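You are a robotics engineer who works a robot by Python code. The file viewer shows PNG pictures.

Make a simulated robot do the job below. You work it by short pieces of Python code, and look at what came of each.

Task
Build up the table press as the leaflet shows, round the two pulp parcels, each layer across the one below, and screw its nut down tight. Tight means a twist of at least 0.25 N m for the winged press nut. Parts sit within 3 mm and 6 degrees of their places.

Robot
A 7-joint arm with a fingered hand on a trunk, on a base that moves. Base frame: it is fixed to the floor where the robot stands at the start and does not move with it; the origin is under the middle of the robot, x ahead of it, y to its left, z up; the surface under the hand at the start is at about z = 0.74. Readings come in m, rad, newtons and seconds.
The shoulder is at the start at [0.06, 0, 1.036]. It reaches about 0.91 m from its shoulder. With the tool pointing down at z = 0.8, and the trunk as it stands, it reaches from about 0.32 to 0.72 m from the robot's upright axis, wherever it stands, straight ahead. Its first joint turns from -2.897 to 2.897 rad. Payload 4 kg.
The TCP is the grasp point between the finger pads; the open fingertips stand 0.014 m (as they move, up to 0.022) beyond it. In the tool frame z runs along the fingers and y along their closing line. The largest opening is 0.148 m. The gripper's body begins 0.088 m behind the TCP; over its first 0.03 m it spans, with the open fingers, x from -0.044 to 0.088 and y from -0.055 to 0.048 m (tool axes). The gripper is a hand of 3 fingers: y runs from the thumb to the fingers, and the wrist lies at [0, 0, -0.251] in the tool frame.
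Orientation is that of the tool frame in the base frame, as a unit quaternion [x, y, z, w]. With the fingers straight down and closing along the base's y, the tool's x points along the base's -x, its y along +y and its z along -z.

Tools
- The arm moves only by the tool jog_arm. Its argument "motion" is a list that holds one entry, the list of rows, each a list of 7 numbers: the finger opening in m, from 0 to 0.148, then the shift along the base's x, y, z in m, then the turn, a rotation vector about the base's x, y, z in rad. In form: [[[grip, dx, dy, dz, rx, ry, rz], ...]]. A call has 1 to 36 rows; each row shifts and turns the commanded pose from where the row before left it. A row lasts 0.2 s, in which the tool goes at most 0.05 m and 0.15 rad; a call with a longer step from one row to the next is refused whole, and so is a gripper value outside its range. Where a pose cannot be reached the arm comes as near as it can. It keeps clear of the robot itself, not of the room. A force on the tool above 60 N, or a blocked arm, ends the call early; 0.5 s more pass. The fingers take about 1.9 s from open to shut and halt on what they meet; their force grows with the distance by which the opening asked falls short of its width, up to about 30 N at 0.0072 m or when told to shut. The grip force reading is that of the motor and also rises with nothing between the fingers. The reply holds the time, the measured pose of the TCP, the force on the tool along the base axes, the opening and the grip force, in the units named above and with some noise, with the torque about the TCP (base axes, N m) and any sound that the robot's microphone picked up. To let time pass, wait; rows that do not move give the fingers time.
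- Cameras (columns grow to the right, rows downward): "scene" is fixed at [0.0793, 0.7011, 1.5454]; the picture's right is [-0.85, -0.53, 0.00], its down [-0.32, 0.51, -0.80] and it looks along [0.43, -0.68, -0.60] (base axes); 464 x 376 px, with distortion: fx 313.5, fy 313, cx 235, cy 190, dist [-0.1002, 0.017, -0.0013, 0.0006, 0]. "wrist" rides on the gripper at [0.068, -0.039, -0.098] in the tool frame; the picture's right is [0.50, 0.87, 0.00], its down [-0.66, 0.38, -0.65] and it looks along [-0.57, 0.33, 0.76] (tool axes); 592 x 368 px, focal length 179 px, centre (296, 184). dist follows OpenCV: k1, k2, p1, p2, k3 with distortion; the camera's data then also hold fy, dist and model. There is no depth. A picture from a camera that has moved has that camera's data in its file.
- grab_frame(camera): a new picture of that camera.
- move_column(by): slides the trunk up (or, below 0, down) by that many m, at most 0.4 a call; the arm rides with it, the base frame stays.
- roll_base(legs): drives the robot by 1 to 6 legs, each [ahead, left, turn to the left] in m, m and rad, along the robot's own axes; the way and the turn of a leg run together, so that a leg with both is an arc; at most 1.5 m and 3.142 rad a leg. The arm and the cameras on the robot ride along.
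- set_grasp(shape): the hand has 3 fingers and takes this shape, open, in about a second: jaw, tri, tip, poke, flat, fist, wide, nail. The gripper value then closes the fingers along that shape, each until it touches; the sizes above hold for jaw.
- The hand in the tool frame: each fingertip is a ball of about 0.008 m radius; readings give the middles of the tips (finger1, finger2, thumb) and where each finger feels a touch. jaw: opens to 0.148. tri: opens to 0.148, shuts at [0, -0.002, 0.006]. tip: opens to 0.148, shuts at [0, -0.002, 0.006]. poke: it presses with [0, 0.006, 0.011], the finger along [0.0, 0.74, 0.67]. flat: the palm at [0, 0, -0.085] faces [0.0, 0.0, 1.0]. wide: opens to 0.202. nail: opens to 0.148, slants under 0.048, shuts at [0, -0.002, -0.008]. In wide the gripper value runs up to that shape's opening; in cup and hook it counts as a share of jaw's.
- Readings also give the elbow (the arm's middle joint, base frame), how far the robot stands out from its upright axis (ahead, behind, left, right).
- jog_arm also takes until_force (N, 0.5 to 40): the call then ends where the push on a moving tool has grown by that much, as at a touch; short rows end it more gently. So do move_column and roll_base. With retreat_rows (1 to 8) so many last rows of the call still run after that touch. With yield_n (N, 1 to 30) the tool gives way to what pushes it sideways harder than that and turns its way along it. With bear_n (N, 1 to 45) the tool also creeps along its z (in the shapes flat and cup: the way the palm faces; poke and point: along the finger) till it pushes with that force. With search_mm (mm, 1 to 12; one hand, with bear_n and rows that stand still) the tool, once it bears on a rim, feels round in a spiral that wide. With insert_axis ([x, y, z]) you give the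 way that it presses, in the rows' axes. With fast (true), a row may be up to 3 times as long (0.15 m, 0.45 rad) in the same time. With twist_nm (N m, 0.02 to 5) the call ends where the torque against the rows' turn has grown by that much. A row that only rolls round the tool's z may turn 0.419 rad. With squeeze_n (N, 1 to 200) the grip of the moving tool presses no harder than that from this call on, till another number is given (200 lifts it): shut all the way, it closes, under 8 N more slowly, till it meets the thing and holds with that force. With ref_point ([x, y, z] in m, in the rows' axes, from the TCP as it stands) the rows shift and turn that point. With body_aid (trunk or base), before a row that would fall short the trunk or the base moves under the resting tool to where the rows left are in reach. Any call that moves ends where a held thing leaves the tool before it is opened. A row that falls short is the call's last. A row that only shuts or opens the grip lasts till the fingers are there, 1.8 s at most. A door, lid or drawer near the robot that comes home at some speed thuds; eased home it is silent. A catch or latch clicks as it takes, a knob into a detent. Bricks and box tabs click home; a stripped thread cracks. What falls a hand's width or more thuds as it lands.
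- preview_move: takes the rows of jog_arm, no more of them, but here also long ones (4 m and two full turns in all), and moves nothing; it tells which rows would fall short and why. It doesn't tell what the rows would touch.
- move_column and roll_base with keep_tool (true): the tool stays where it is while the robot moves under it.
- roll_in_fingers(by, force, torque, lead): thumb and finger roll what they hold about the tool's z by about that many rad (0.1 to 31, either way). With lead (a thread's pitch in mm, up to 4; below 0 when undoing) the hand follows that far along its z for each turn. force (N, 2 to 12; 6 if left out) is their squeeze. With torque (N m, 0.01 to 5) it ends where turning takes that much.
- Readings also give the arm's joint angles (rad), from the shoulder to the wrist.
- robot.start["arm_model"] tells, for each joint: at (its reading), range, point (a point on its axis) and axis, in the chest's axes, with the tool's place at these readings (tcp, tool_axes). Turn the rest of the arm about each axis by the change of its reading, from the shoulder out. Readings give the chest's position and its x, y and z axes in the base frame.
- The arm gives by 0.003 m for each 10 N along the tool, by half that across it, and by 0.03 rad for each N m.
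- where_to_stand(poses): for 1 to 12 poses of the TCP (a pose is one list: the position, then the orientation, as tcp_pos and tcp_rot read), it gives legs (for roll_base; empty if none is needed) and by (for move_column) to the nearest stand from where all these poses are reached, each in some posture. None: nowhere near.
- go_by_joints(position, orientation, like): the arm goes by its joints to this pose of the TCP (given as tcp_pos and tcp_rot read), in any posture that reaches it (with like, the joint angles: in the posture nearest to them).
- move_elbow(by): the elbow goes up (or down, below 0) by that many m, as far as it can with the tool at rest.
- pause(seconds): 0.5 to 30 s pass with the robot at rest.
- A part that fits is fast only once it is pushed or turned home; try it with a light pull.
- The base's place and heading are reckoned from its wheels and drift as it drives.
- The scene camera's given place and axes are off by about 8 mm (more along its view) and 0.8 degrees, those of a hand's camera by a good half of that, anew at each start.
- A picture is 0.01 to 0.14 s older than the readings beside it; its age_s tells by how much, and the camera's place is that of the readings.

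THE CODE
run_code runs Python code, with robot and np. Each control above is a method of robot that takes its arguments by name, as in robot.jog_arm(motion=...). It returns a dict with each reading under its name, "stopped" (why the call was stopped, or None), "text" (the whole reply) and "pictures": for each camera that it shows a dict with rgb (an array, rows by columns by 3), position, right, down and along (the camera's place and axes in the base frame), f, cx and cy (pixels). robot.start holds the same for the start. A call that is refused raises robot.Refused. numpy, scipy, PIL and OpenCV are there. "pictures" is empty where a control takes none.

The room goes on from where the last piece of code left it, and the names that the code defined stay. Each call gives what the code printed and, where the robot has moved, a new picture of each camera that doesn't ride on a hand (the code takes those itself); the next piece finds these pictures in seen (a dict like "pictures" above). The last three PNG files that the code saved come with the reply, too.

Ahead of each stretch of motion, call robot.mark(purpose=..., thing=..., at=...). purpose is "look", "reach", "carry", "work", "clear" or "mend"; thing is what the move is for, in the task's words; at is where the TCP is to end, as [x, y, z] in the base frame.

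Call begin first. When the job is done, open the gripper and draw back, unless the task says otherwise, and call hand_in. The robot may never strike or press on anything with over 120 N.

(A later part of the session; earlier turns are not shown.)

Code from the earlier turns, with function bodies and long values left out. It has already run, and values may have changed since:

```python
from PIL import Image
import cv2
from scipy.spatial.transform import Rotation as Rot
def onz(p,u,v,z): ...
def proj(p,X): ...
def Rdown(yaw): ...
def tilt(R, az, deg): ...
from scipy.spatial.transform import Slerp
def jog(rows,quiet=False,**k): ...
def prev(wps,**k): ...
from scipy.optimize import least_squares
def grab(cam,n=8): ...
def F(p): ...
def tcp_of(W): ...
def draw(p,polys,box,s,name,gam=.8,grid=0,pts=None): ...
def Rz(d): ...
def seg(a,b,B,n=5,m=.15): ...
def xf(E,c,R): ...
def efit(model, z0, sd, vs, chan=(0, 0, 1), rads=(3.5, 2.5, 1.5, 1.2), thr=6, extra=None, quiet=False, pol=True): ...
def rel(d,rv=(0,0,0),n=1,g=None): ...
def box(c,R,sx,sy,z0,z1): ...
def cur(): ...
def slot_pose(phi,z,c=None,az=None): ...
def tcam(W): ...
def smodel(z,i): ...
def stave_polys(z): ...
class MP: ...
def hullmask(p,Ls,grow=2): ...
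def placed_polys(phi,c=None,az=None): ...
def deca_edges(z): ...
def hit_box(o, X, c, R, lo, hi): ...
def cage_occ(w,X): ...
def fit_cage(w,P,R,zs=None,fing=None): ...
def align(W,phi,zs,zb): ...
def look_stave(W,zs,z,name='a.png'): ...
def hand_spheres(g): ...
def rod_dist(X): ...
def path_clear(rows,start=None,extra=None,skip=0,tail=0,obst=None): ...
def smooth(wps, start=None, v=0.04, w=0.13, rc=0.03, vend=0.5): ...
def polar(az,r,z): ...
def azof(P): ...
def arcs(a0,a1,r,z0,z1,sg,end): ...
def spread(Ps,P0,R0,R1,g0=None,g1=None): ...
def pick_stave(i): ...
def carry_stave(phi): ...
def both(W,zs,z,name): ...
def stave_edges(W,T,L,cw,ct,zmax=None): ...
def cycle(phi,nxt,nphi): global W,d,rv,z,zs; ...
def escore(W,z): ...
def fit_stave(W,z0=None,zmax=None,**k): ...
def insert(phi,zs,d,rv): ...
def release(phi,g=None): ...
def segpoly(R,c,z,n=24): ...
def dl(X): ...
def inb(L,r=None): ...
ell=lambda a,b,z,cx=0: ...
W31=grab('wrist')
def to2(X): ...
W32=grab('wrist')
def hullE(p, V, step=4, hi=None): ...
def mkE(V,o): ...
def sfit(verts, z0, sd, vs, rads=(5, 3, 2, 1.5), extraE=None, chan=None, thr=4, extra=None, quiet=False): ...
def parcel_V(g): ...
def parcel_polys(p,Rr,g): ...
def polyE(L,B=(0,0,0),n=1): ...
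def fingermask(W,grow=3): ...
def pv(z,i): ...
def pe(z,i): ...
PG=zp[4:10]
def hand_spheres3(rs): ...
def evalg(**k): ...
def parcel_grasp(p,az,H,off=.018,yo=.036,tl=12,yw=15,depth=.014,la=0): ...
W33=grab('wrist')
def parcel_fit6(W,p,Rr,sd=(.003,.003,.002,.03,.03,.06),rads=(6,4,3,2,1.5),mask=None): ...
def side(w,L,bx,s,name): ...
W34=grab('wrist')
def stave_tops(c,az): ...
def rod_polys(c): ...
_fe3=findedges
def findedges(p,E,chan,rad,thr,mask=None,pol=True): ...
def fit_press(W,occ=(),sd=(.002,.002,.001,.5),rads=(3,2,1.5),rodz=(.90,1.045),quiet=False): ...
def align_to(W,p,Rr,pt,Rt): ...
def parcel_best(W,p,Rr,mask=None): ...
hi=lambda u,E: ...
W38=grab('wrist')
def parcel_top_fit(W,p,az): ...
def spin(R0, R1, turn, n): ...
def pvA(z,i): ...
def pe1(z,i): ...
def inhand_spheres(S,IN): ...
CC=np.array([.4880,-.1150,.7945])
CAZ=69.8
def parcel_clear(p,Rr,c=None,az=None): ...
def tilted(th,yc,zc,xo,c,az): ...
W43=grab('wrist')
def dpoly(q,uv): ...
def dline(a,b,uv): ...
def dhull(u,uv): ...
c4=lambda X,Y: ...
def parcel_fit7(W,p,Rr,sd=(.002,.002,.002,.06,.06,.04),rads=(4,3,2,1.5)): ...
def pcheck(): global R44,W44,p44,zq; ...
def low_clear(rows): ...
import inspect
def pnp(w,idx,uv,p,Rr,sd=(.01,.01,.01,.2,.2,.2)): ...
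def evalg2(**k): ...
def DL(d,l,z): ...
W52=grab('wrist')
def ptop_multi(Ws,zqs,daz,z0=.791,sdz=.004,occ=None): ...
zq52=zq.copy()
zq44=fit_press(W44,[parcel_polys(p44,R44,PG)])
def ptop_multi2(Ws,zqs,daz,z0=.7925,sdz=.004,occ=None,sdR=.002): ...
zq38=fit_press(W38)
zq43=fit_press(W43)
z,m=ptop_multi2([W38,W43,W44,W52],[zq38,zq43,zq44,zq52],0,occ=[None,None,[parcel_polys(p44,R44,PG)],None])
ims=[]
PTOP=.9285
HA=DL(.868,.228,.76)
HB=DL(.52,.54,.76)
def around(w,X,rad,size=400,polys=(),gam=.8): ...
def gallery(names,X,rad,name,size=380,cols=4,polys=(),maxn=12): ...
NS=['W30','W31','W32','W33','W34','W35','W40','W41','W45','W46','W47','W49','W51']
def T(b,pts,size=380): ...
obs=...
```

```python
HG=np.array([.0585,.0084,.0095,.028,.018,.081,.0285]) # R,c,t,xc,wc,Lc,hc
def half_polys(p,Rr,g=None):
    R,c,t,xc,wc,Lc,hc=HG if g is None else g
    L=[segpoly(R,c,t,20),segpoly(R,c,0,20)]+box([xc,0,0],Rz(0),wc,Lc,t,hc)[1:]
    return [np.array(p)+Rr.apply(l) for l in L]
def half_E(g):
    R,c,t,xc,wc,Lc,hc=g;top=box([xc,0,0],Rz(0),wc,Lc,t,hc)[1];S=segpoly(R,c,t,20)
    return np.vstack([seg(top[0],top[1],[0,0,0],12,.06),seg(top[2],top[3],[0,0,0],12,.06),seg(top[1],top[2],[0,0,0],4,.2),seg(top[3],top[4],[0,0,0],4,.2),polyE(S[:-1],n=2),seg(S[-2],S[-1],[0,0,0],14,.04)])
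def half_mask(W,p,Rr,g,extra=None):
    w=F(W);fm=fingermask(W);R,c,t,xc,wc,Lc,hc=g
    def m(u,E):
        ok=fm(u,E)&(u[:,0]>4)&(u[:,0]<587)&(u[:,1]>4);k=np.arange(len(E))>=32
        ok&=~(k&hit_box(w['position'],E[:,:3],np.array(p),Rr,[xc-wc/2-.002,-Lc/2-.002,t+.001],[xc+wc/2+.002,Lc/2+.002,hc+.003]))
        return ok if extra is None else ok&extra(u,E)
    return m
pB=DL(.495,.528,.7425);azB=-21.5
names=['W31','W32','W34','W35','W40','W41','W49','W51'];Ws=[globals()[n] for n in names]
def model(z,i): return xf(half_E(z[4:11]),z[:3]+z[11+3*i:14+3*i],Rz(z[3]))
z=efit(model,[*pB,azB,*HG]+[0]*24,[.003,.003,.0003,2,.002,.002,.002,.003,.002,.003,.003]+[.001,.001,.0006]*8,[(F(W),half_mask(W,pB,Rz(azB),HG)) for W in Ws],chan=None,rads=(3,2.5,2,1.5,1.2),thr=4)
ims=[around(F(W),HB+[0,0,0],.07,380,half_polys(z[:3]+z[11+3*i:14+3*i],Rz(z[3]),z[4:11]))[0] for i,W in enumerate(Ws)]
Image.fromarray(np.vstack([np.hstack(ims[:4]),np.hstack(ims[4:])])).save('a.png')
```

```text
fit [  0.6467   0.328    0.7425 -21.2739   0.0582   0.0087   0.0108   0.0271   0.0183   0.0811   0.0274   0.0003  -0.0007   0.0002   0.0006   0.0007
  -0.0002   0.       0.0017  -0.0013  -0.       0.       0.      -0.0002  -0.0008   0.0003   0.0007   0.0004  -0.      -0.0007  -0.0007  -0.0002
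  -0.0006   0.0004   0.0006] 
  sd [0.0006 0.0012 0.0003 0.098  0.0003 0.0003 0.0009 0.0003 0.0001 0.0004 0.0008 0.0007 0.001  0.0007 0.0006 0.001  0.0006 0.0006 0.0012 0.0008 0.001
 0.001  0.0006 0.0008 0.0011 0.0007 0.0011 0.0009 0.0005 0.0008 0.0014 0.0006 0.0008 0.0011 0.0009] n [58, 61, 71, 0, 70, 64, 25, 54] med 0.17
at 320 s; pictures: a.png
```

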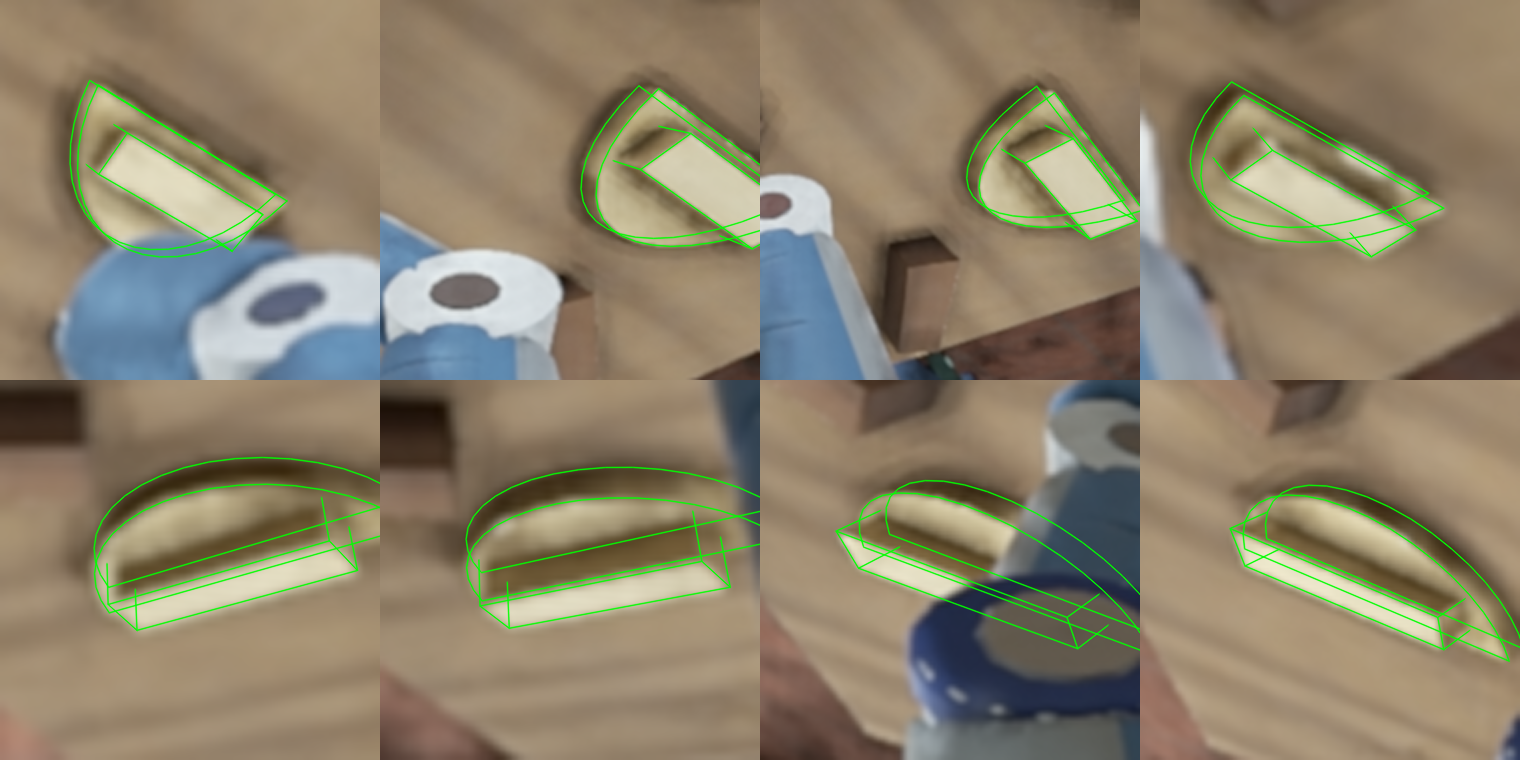

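```python
HG=z[4:11].copy();pB=z[:3].copy();azB=z[3]
pA=DL(.868-.027,.228,.7425);azA=-20
Ws=[W31,W32,W33,W34]
def model(z,i): return xf(half_E(HG),z[:3],Rz(z[3]))
def pm(W):
    w=F(W);return lambda u,E:np.ones(len(u),bool)
z=efit(model,[*pA,azA],[.004,.004,.001,3],[(F(W),half_mask(W,pA,Rz(azA),HG)) for W in Ws[:2]],chan=None,rads=(3,2.5,2,1.5,1.2),thr=4)
pA=z[:3].copy();azA=z[3];print(dl(pA),dl(pB))
ims=[around(F(W),HA,.11,700,half_polys(pA,Rz(azA))+[np.array([DL(d,l,.7425) for l in np.linspace(.1,.4,9)]) for d in(.94,.96)])[0] for W in Ws[:2]]
Image.fromarray(np.hstack(ims)).save('a.png')
Image.fromarray(W32['rgb'].astype(np.uint8)).resize((1184,736)).save('b.png')
s=grab('scene');draw(F(s),[np.array([DL(d,l,.7425) for l in np.linspace(-.1,.7,9)]) for d in(.94,)],(40,130,260,290),5,'c.png')
```

```text
fit [  0.8685  -0.0675   0.7447 -21.1543] 
  sd [0.0009 0.0004 0.0009 0.3656] n [57, 60] med 0.16
[0.8392 0.2336 0.7447] [0.4955 0.5294 0.7425]
at 320 s; pictures: a.png, b.png, c.png
```

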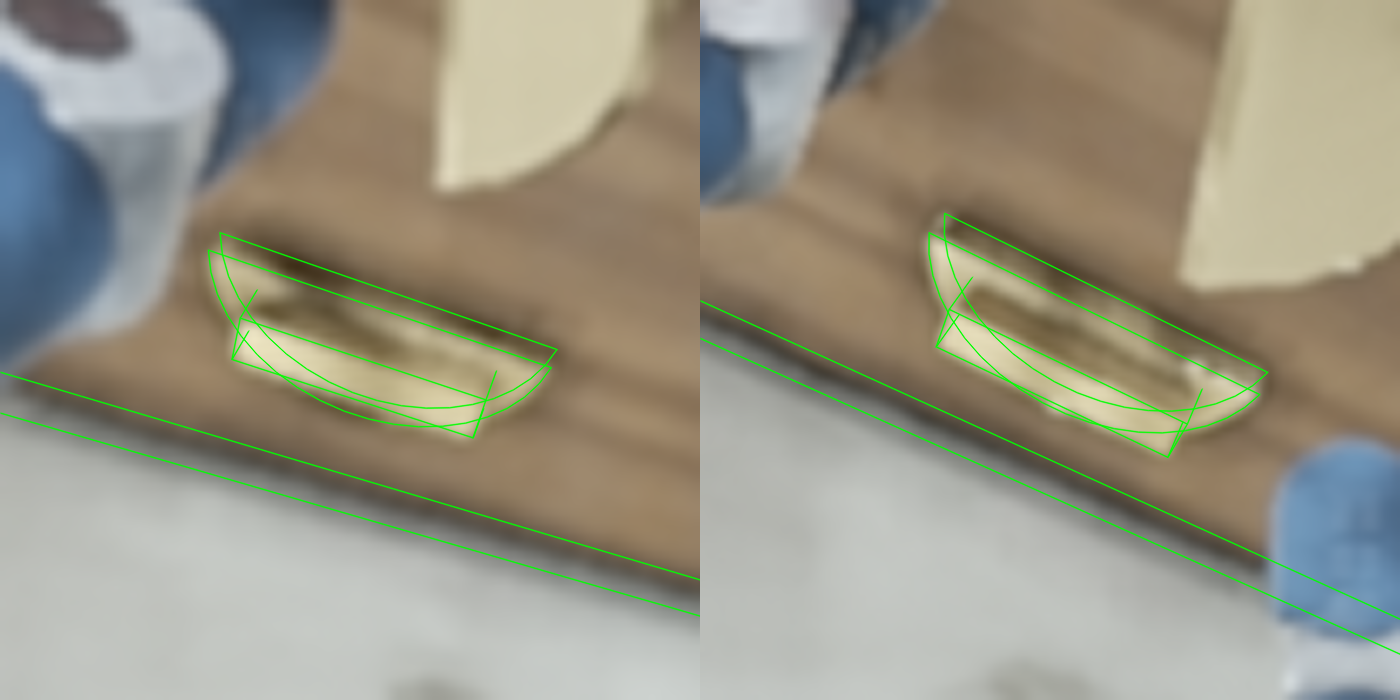

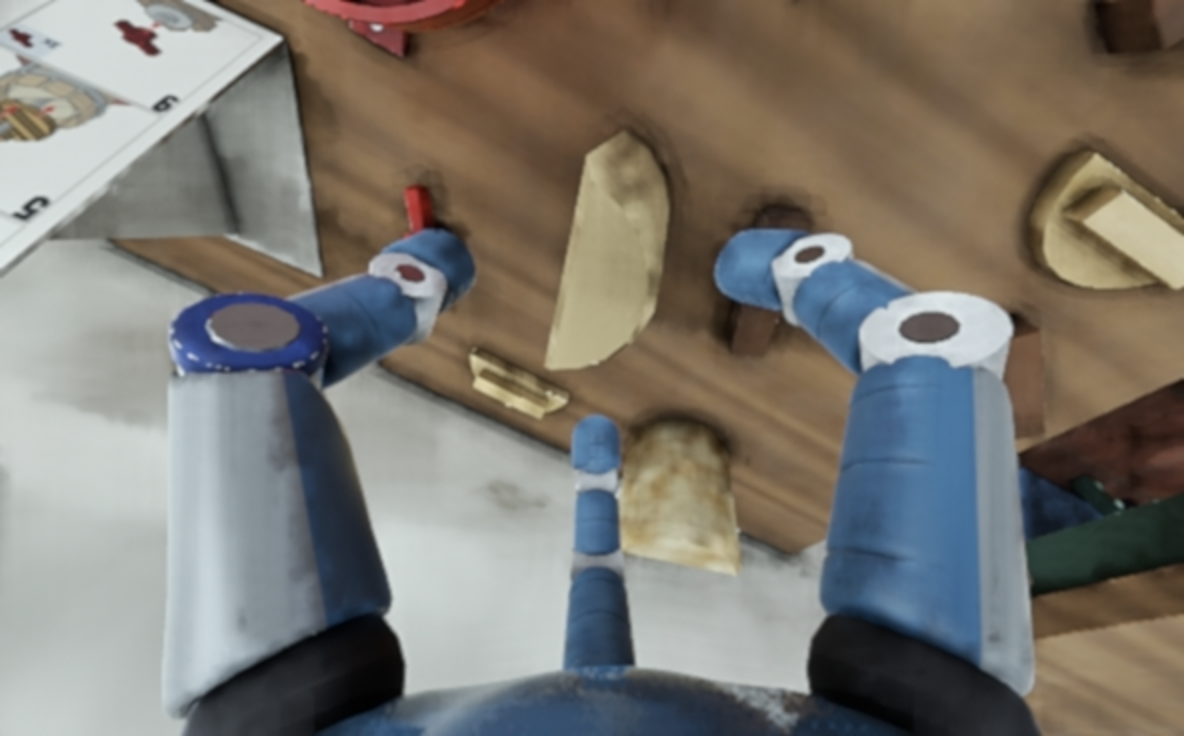

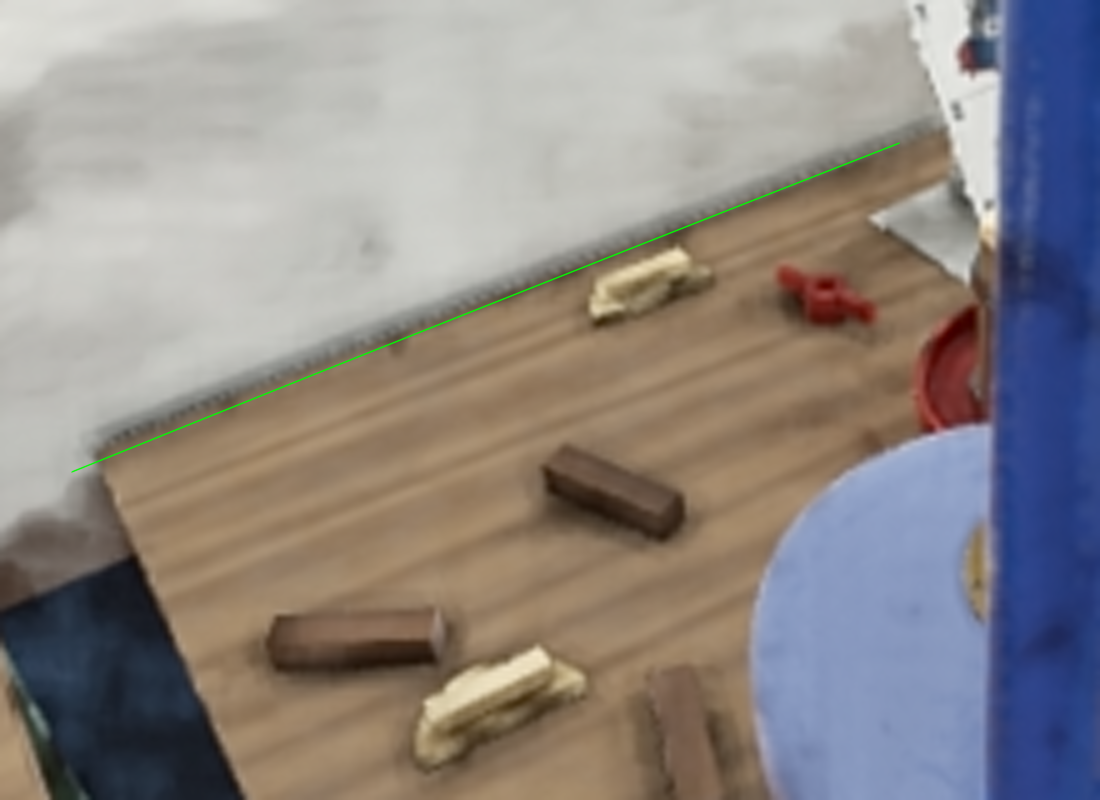

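```python
def half_grasp(p,az,yo=.026,tl=14,tx=0,dep=.0065,xo=.0035):
    Rr=Rz(az);R=tilt(tilt(Rdown(az-90),az-90,tl),az,tx)
    C=np.array(p)+Rr.apply([HG[3]+HG[4]/2+xo,yo,HG[6]-dep]);return C-R.apply([0,0,.005]),R
for kw in[dict(tl=12),dict(tl=15),dict(tl=15,tx=4),dict(tl=18,tx=4),dict(tl=18,yo=.022),dict(tl=20,yo=.02)]:
    P,R=half_grasp([*CC[:2],PTOP],CAZ-90,**kw);o=[]
    for rs in([.008,.008,.03],[.018,.018,.036]):
        S=hand_spheres3(np.array(rs));d=rod_dist(P+R.apply(S[:,:3]))-S[:,3];o+=[d[:27].min(),d[27:].min()]
    print(kw,np.round(o,4))
pA[2]=.7435
for kw in[dict(tl=15),dict(tl=15,tx=4)]:
    P,R=half_grasp(pA,azA,**kw);print(P,dl(P));prev([(DL(.72,.22,1.03),R,.056),(P+[0,0,.06],R,.056),(P,R,.056)])
```

```text
{'tl': 12} [0.0111 0.0088 0.0096 0.0088]
{'tl': 15} [0.011  0.0125 0.0095 0.0125]
{'tl': 15, 'tx': 4} [0.0111 0.0075 0.0095 0.0075]
{'tl': 18, 'tx': 4} [0.011  0.0123 0.0095 0.0123]
{'tl': 18, 'yo': 0.022} [0.0073 0.0136 0.0055 0.0136]
{'tl': 20, 'yo': 0.02} [0.0054 0.0149 0.0035 0.0149]
[ 0.9154 -0.0564  0.7692] [0.8795 0.2601 0.7692]
every row is in reach
fingertips at the last pose, as now bent (base frame): [[0.968, -0.017, 0.749], [0.927, -0.124, 0.779], [0.852, -0.034, 0.764]]
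[ 0.9151 -0.0562  0.7692] [0.8792 0.2601 0.7692]
every row is in reach
fingertips at the last pose, as now bent (base frame): [[0.969, -0.018, 0.751], [0.926, -0.124, 0.782], [0.852, -0.034, 0.759]]
at 320 s; pictures: scene
```

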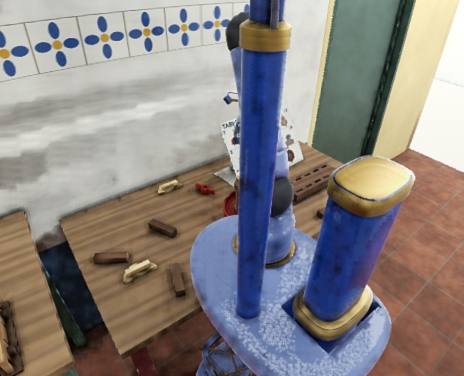

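```python
HK=dict(tl=14,tx=2,yo=.026)
Pg,Rg=half_grasp(pA,azA,**HK);P,R=cur()
Rm=Slerp([0,1],Rot.concatenate([R,Rg]))([.1,.55])
rows=smooth([(P+DL(.03,.02,.012),Rm[0],.1),(DL(.72,.19,1.02),Rm[1],.058),(Pg+DL(-.012,0,.045),Rg,.058)],v=.042)
print(len(rows),path_clear(rows).min())
robot.mark(purpose='reach',thing='half plate',at=list(map(float,Pg)))
r=jog(rows);print(r['chest_position'] if 'chest_position' in r else [l for l in r['text'].split('\n') if 'chest pos' in l or 'trunk' in l])
def half_fit(W,p,az,sd=(.003,.003,.0015,2),extra=None,rads=(5,3,2,1.5)):
    z=efit(lambda z,i:xf(half_E(HG),z[:3],Rz(z[3])),[*p,az],sd,[(F(W),half_mask(W,p,Rz(az),HG,extra))],chan=None,rads=rads,thr=4);return z[:3],z[3]
W53=grab('wrist');w=F(W53);pA2,azA2=half_fit(W53,pA,azA)
side(w,half_polys(pA2,Rz(azA2)),(190,30,410,230),3.5,'a.png')
```

```text
15 0.038869974779929206
t 323.4 P [ 0.9017 -0.0533  0.8154] F [-0.2, -1.1, 0.5] M [-0.01, 0.02, -0.01] gap 0.0567 gf 0.0 stop None
    joints allow a turn about the tool's z of: [3.142, -3.491]
['trunk travel left (down, up): [-0.558, 0.032]', 'chest position: [0.2527, 0.1945, 1.1242]']
fit [  0.8711  -0.07     0.7413 -21.3966] 
  sd [0.0001 0.0003 0.0004 0.1836] n [66] med 0.14
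at 323 s; pictures: scene, a.png
```

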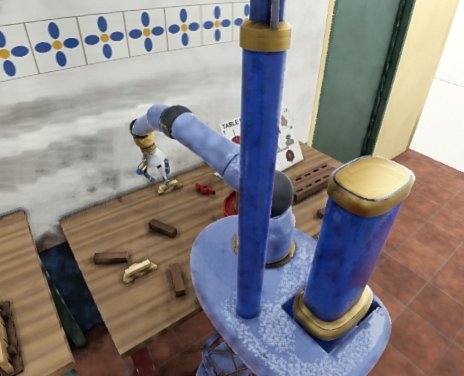

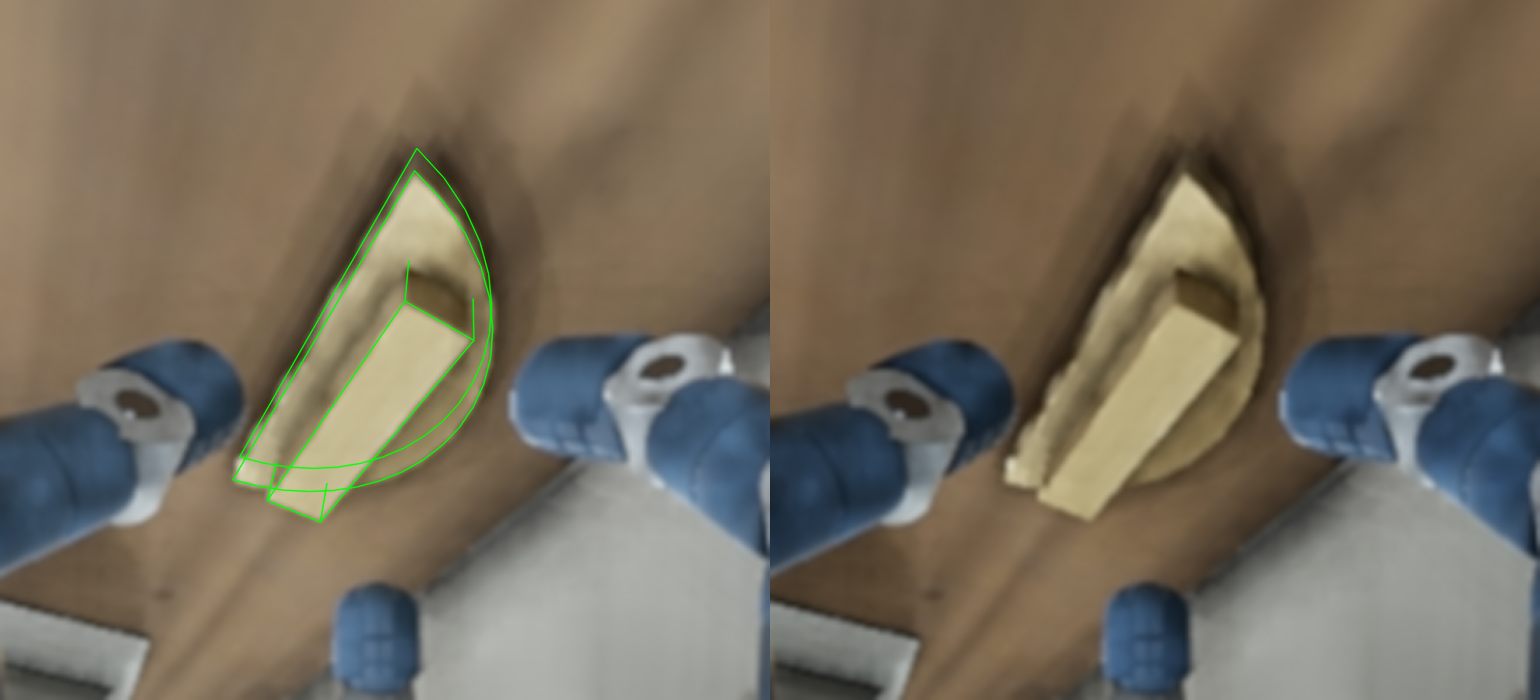

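```python
Rr=Rz(azA2);R_,c_,t_,xc,wc,Lc,hc=HG
L=[pA2+Rr.apply([[xc-wc/2,Lc/2,hc-h],[xc+wc/2,Lc/2,hc-h]]) for h in(0,.012,.016,.02)]+[pA2+Rr.apply([[xc-wc/2,Lc/2,hc-h],[xc-wc/2,-Lc/2,hc-h]]) for h in(.012,.016)]
side(w,L,(280,65,340,135),12,'a.png')
```

```text
at 323 s; pictures: a.png
```

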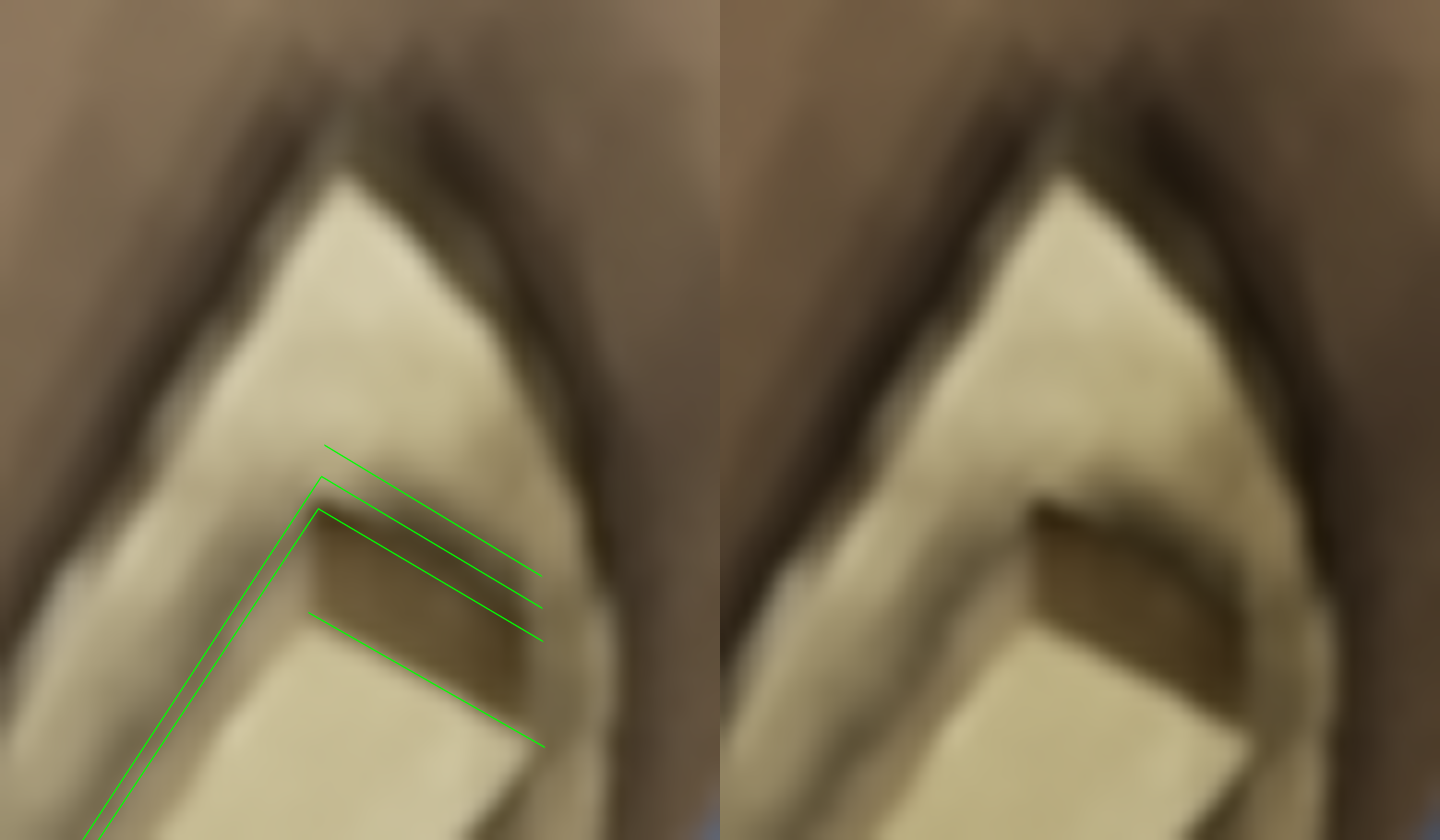

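```python
pA2,azA2=half_fit(W53,[*pA2[:2],.7422],azA2,sd=(.003,.003,.00001,2),rads=(2,1.5))
HK=dict(tl=14,tx=2,yo=.026,dep=.005)
Pg,Rg=half_grasp(pA2,azA2,**HK);P,R=tcp_of(W53);d=Pg-P;rv=(Rg*R.inv()).as_rotvec();print(d,rv)
r=jog(rel(d*[.75,.75,.45],rv,1,g=.056)+rel(d*[.25,.25,.4],n=1,g=.054)+rel(d*[0,0,.15],n=1,g=.054))
W54=grab('wrist');w=F(W54);P,R=tcp_of(W54);pA3,azA3=half_fit(W54,pA2,azA2,sd=(.002,.002,.002,2))
print(half_grasp(pA3,azA3,**HK)[0]-P)
for t in r['fingertips']: print(Rz(-azA3).apply(P+R.apply(t)-pA3))
side(w,half_polys(pA3,Rz(azA3)),(190,30,410,250),3.5,'a.png')
```

```text
fit [  0.8709  -0.0694   0.7422 -21.498 ] 
  sd [0.0001 0.0001 0.     0.2182] n [66] med 0.24
[ 0.015  -0.0071 -0.0453] [-0.007  -0.0011 -0.0062]
t 324.4 P [ 0.9193 -0.0597  0.7696] F [0.3, -0.5, -0.6] M [-0.03, 0.0, -0.03] gap 0.0536 gf 0.1 stop None
    joints allow a turn about the tool's z of: [2.967, -3.316]
fit [  0.8709  -0.071    0.742  -21.4024] 
  sd [0.0001 0.0003 0.0002 0.194 ] n [57] med 0.21
[-0.0014 -0.0006 -0.0007]
[0.0573 0.0557 0.0159]
[ 0.057  -0.0023  0.0306]
[0.0066 0.0274 0.0211]
at 324 s; pictures: scene, a.png
```

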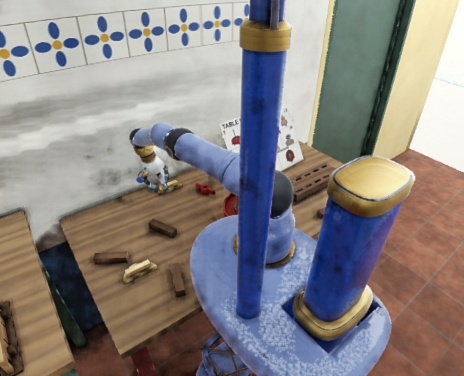

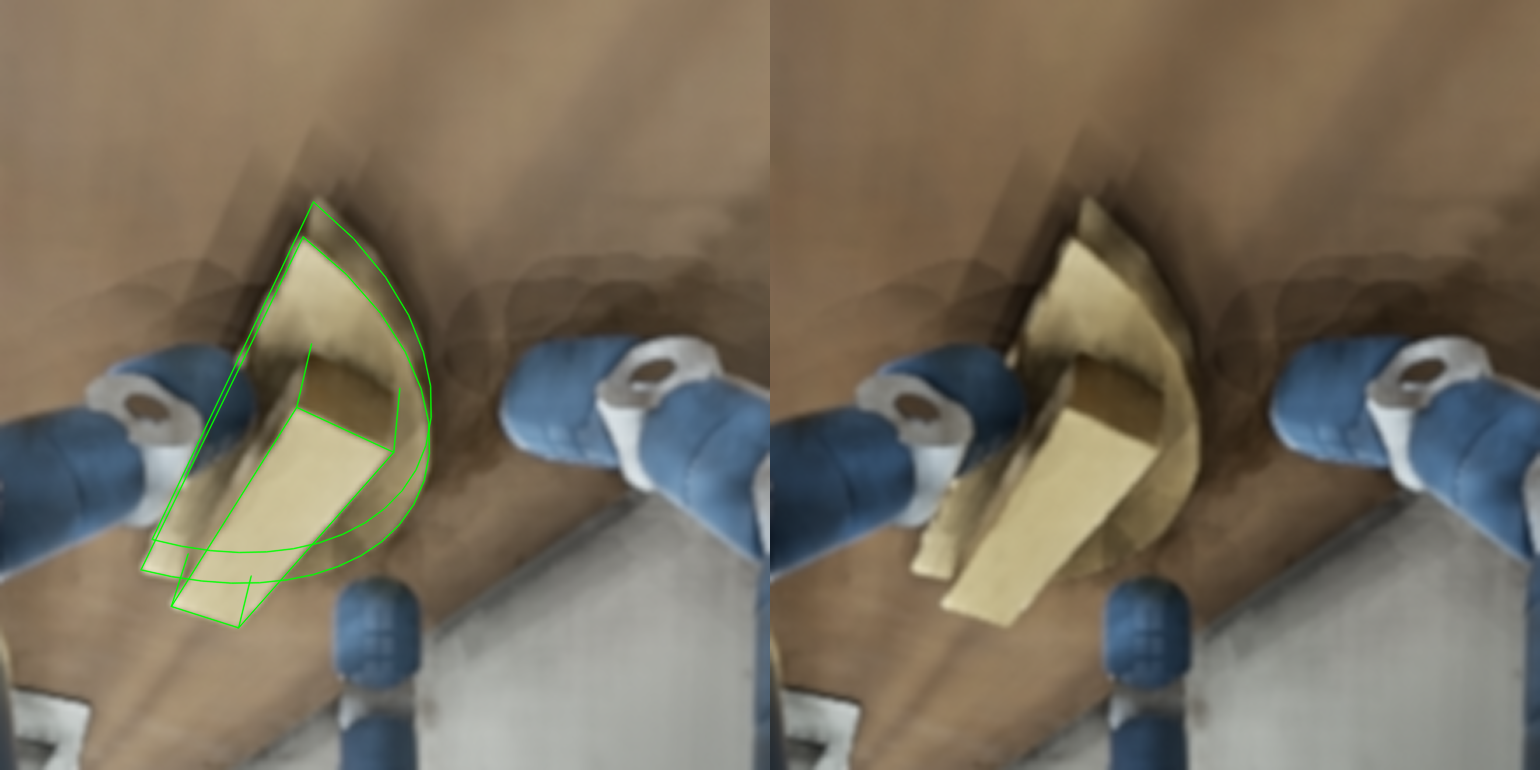

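```python
r=jog(rel([-.001,0,0],n=1,g=.03)+rel([0,0,0],n=4,g=0));print(r['fingertips'])
def half_fit6(W,p,Rr,sd=(.002,.002,.002,.05,.05,.05),extra=None,rads=(5,3,2,1.5),quiet=False):
    c=np.array([.027,.02,.02]);E0=half_E(HG);E0[:,:3]-=c
    z=efit(lambda z,i:xf(E0,z[:3],Rot.from_rotvec(z[3:])*Rr),[*(p+Rr.apply(c)),0,0,0],sd,[(F(W),half_mask(W,p,Rr,HG,extra))],chan=None,rads=rads,thr=4,quiet=quiet)
    Rn=Rot.from_rotvec(z[3:])*Rr;pn=z[:3]-Rn.apply(c);print('half',pn,Rn.as_euler('xyz',degrees=True));return pn,Rn
W55=grab('wrist');w=F(W55);p55,R55=half_fit6(W55,pA3,Rz(azA3))
side(w,half_polys(p55,R55),(190,30,410,250),3.5,'a.png')
```

```text
t 326.4 P [ 0.9182 -0.059   0.7693] F [0.4, 1.3, 2.4] M [0.16, 0.04, 0.0] gap 0.0247 gf 29.9 stop None
    mean force: [-0.11, 0.77, 1.89]
    touch: [[0.0114, 0.0079, 0.011], [0.0016, 0.0043, 0.0037], [-0.0003, -0.0173, 0.007]]
    joints allow a turn about the tool's z of: [2.967, -3.316]
[[0.0112, 0.0123, 0.0031], [-0.0002, 0.0089, -0.0014], [0.0003, -0.0202, 0.0054]]
fit [ 0.9031 -0.0613  0.7621 -0.0448  0.0422 -0.0149] 
  sd [0.0002 0.0006 0.0006 0.0091 0.0187 0.0065] n [15] med 0.26
half [ 0.8698 -0.0705  0.7439] [ -3.283    1.2912 -22.2935]
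at 326 s; pictures: scene, a.png
```

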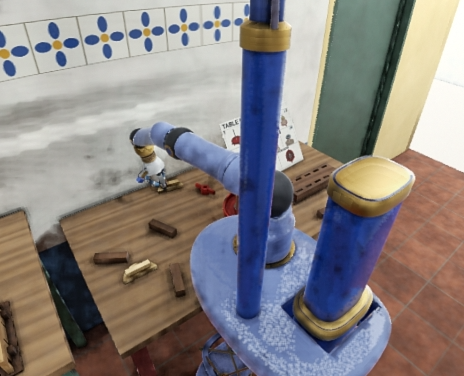

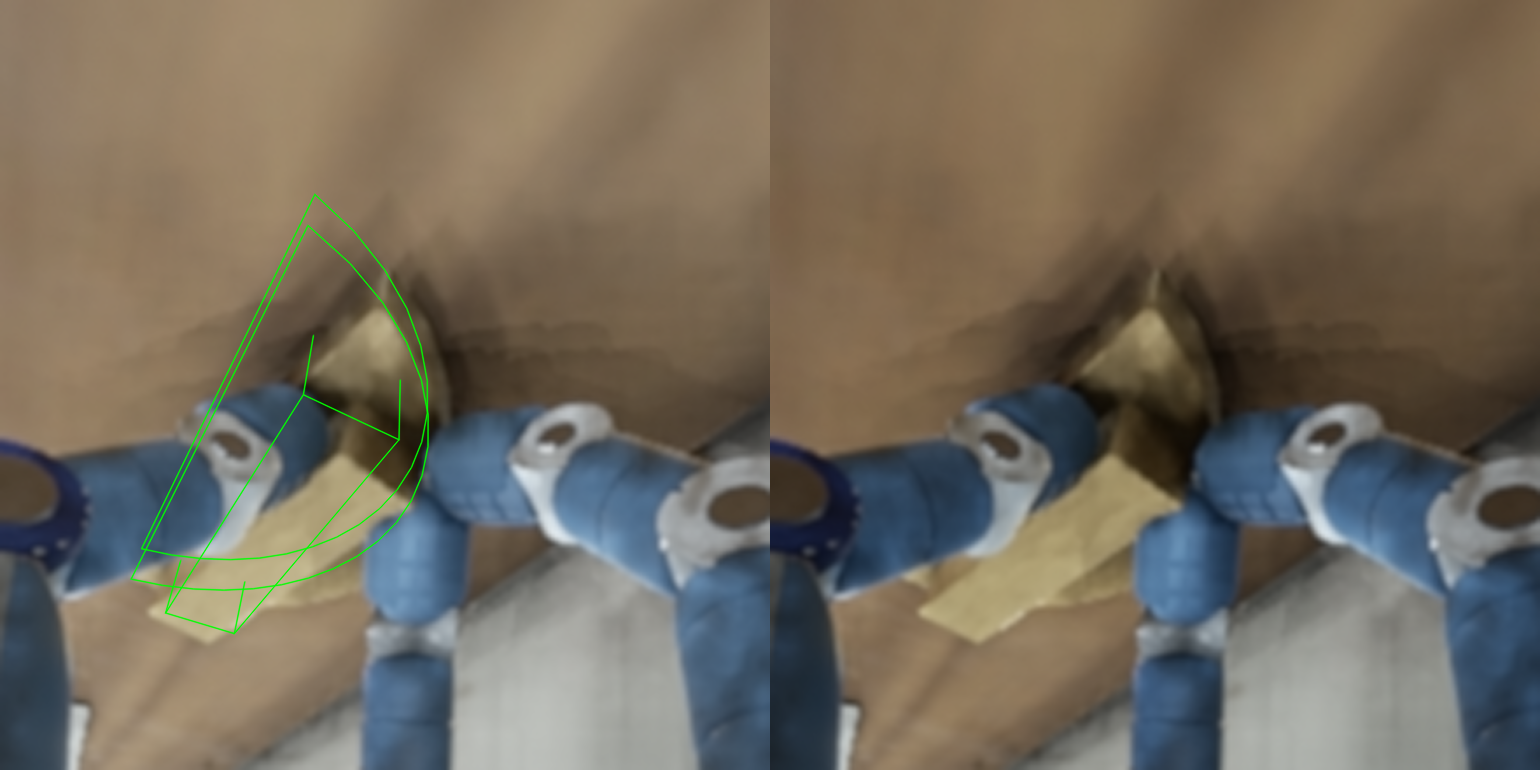

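```python
def pnp2(w,X,uv,p,Rr,sd=(.02,.02,.02,.5,.5,.5)):
    f=lambda z:np.r_[(proj(w,p+z[:3]+(Rot.from_rotvec(z[3:])*Rr).apply(X))-uv).ravel()/1.,z/np.array(sd)]
    s=least_squares(f,np.zeros(6));print(s.fun[:-6].round(1));return p+s.x[:3],Rot.from_rotvec(s.x[3:])*Rr
R_,c_,t_,xc,wc,Lc,hc=HG;yc=np.sqrt(R_**2-c_**2)
HX=np.array([[xc-wc/2,Lc/2,hc],[xc+wc/2,Lc/2,hc],[xc-wc/2,-Lc/2,hc],[xc+wc/2,-Lc/2,hc],[c_,yc,t_],[c_,yc,0]])
uv=np.array([(343,452),(417,505),(149,611),(210,642),(382,305),(388,268)])/3.5+[190,30]-.35
q,Rq=pnp2(w,HX,uv,pA3,Rz(azA3));print(q,Rq.as_euler('xyz',degrees=True))
p55,R55=half_fit6(W55,q,Rq,rads=(3,2,1.5))
P,R=tcp_of(W55)
for t in r['fingertips']+r['touch']: print(R55.inv().apply(P+R.apply(t)-p55))
print((p55+R55.apply(segpoly(R_,c_,0,5)))[:,2])
side(w,half_polys(p55,R55),(190,30,410,250),3.5,'a.png')
```

```text
[ 0.1 -0.1  0.6  0.4 -0.1 -0.1 -0.  -0.3 -0.5 -0.7 -0.   0.8]
[ 0.8754 -0.0746  0.7423] [ -0.9831  -4.4715 -32.4305]
fit [ 0.9073 -0.0709  0.7648 -0.0064 -0.0091  0.0045] 
  sd [0.0002 0.0006 0.0006 0.019  0.0266 0.006 ] n [19] med 0.15
half [ 0.8752 -0.0747  0.7428] [ -1.0134  -5.1056 -32.1703]
[0.041  0.0481 0.02  ]
[0.04   0.0375 0.027 ]
[0.0113 0.0309 0.0217]
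[0.0366 0.0457 0.0125]
[0.0351 0.0372 0.0219]
[0.0142 0.0305 0.0202]
[0.7446 0.7474 0.748  0.746  0.7425 0.7446]
at 326 s; pictures: a.png
```

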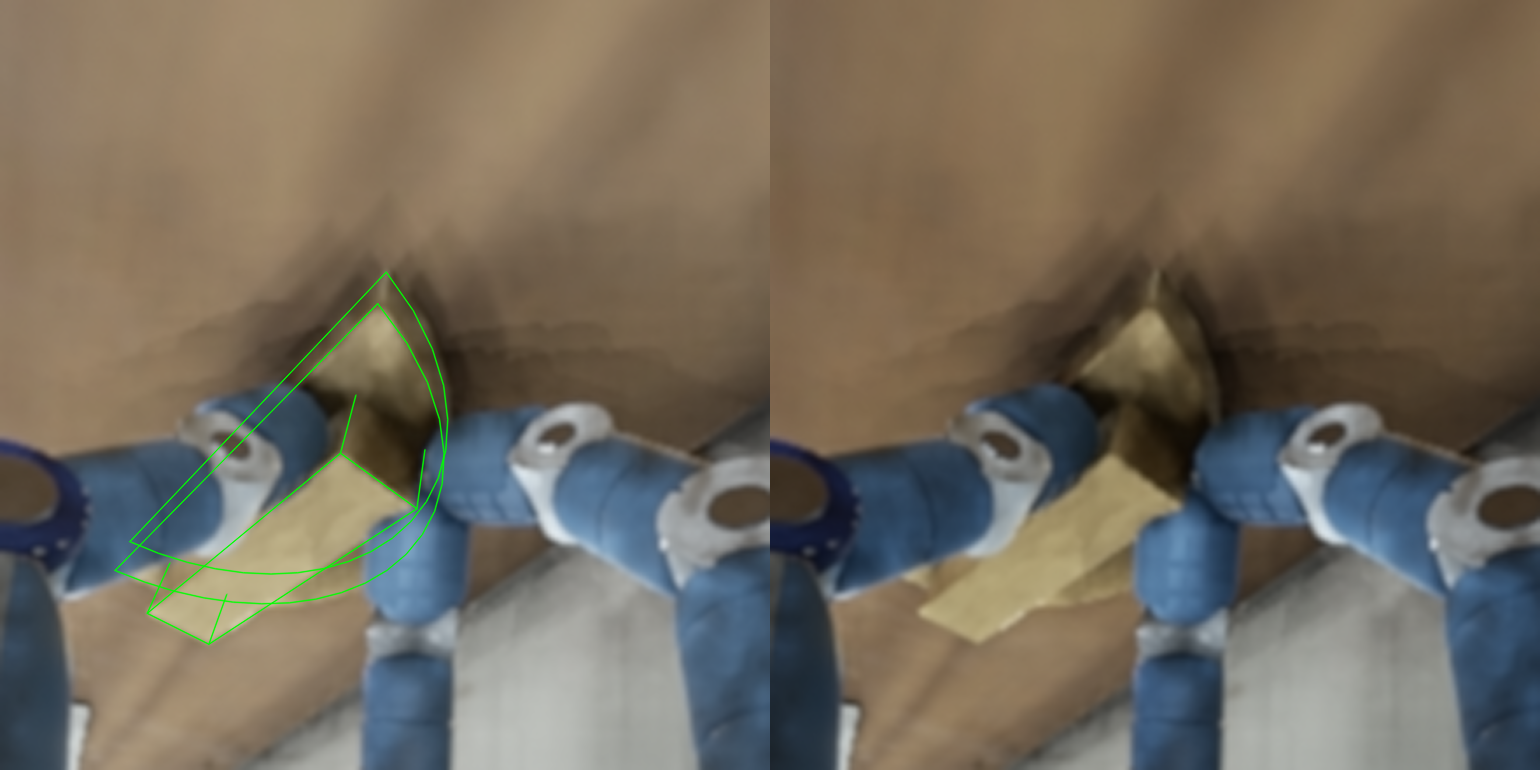

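```python
P,R=tcp_of(W55);HIN=(R.inv().apply(p55-P),R.inv()*R55)
robot.mark(purpose='carry',thing='half plate',at=list(map(float,P+DL(-.03,0,.012))))
r=jog(rel([0,0,.005])+rel(DL(-.03,0,.007),n=2));print(r['fingertips'])
W56=grab('wrist');w=F(W56);P,R=tcp_of(W56);p56,R56=half_fit6(W56,P+R.apply(HIN[0]),R*HIN[1],rads=(4,3,2,1.5))
side(w,half_polys(p56,R56),(190,30,410,250),3.5,'a.png')
```

```text
t 327.5 P [ 0.8882 -0.0503  0.7808] F [-0.6, -0.1, 0.1] M [0.0, 0.01, 0.0] gap 0.0239 gf 29.9 stop None
    touch: [-, -, [0.0002, -0.0154, 0.0047]]
    joints allow a turn about the tool's z of: [3.142, -3.491]
[[0.01, 0.0095, 0.002], [-0.0002, 0.0089, -0.0014], [-0.0003, -0.0192, 0.0053]]
fit [ 0.8774 -0.0624  0.7755 -0.0591  0.0012  0.0376] 
  sd [0.0001 0.0005 0.0005 0.0103 0.0127 0.0045] n [22] med 0.06
half [ 0.8456 -0.0689  0.7538] [ -4.0257  -7.0747 -29.5889]
at 327 s; pictures: scene, a.png
```

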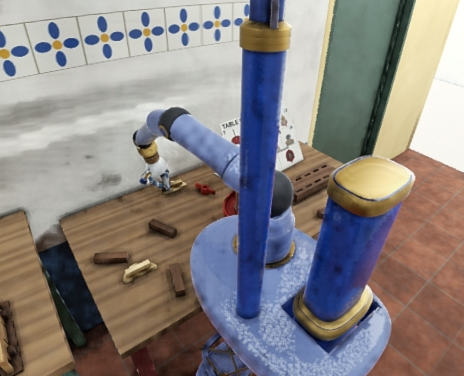

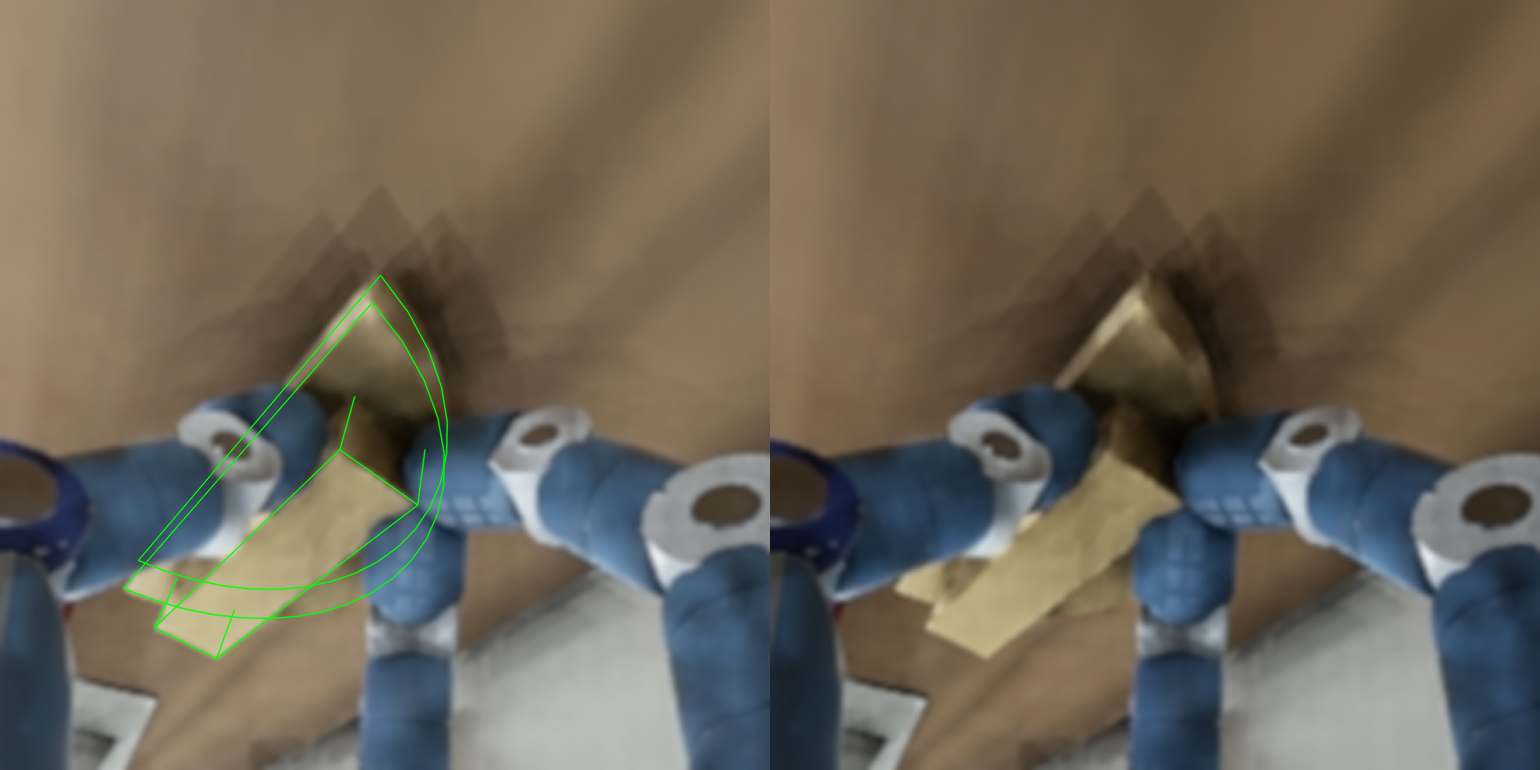

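```python
HG[2]=.0122
Rt=Rz(-27);pt=DL(.787,.236,.7465)
d,rv=align_to(W56,p56,R56,pt,Rt);print(d,rv)
P,R=tcp_of(W56)
robot.mark(purpose='mend',thing='half plate',at=list(map(float,P+d-[0,0,.004])))
r=jog(rel(d*[1,1,.3],rv,2)+rel(d*[0,0,.7]))
r=jog(rel([0,0,-.0055],n=3),until_force=3)
W57=grab('wrist');w=F(W57);p57,R57=half_fit6(W57,pt-[0,0,.004],Rt,rads=(4,3,2,1.5))
print((p57+R57.apply(segpoly(R_,c_,0,5)))[:,2])
side(w,half_polys(p57,R57),(190,30,410,250),3.5,'a.png')
```

```text
[-0.0242  0.0203 -0.0084] [0.1203 0.0754 0.0494]
t 328.4 P [ 0.8649 -0.0297  0.7728] F [-0.9, 0.3, -1.2] M [0.0, -0.05, 0.01] gap 0.0236 gf 30.1 stop None
    touch: [-, -, [-0.0001, -0.0152, 0.0055]]
    joints allow a turn about the tool's z of: [3.316, -3.491]
t 329.3 P [ 0.8648 -0.03    0.7686] F [-0.3, 0.1, -0.2] M [0.02, -0.04, 0.01] gap 0.0236 gf 30.1 stop None
    touch: [-, -, [-0.0002, -0.0143, 0.0042]]
    joints allow a turn about the tool's z of: [3.316, -3.316]
fit [ 0.8543 -0.0406  0.7642  0.0315  0.0224 -0.0007] 
  sd [0.0001 0.0005 0.0006 0.0072 0.0117 0.0046] n [22] med 0.14
half [ 0.8207 -0.0455  0.7448] [  1.0258   1.9639 -27.0245]
[0.7434 0.7426 0.7428 0.7439 0.7455 0.7434]
at 329 s; pictures: scene, a.png
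```

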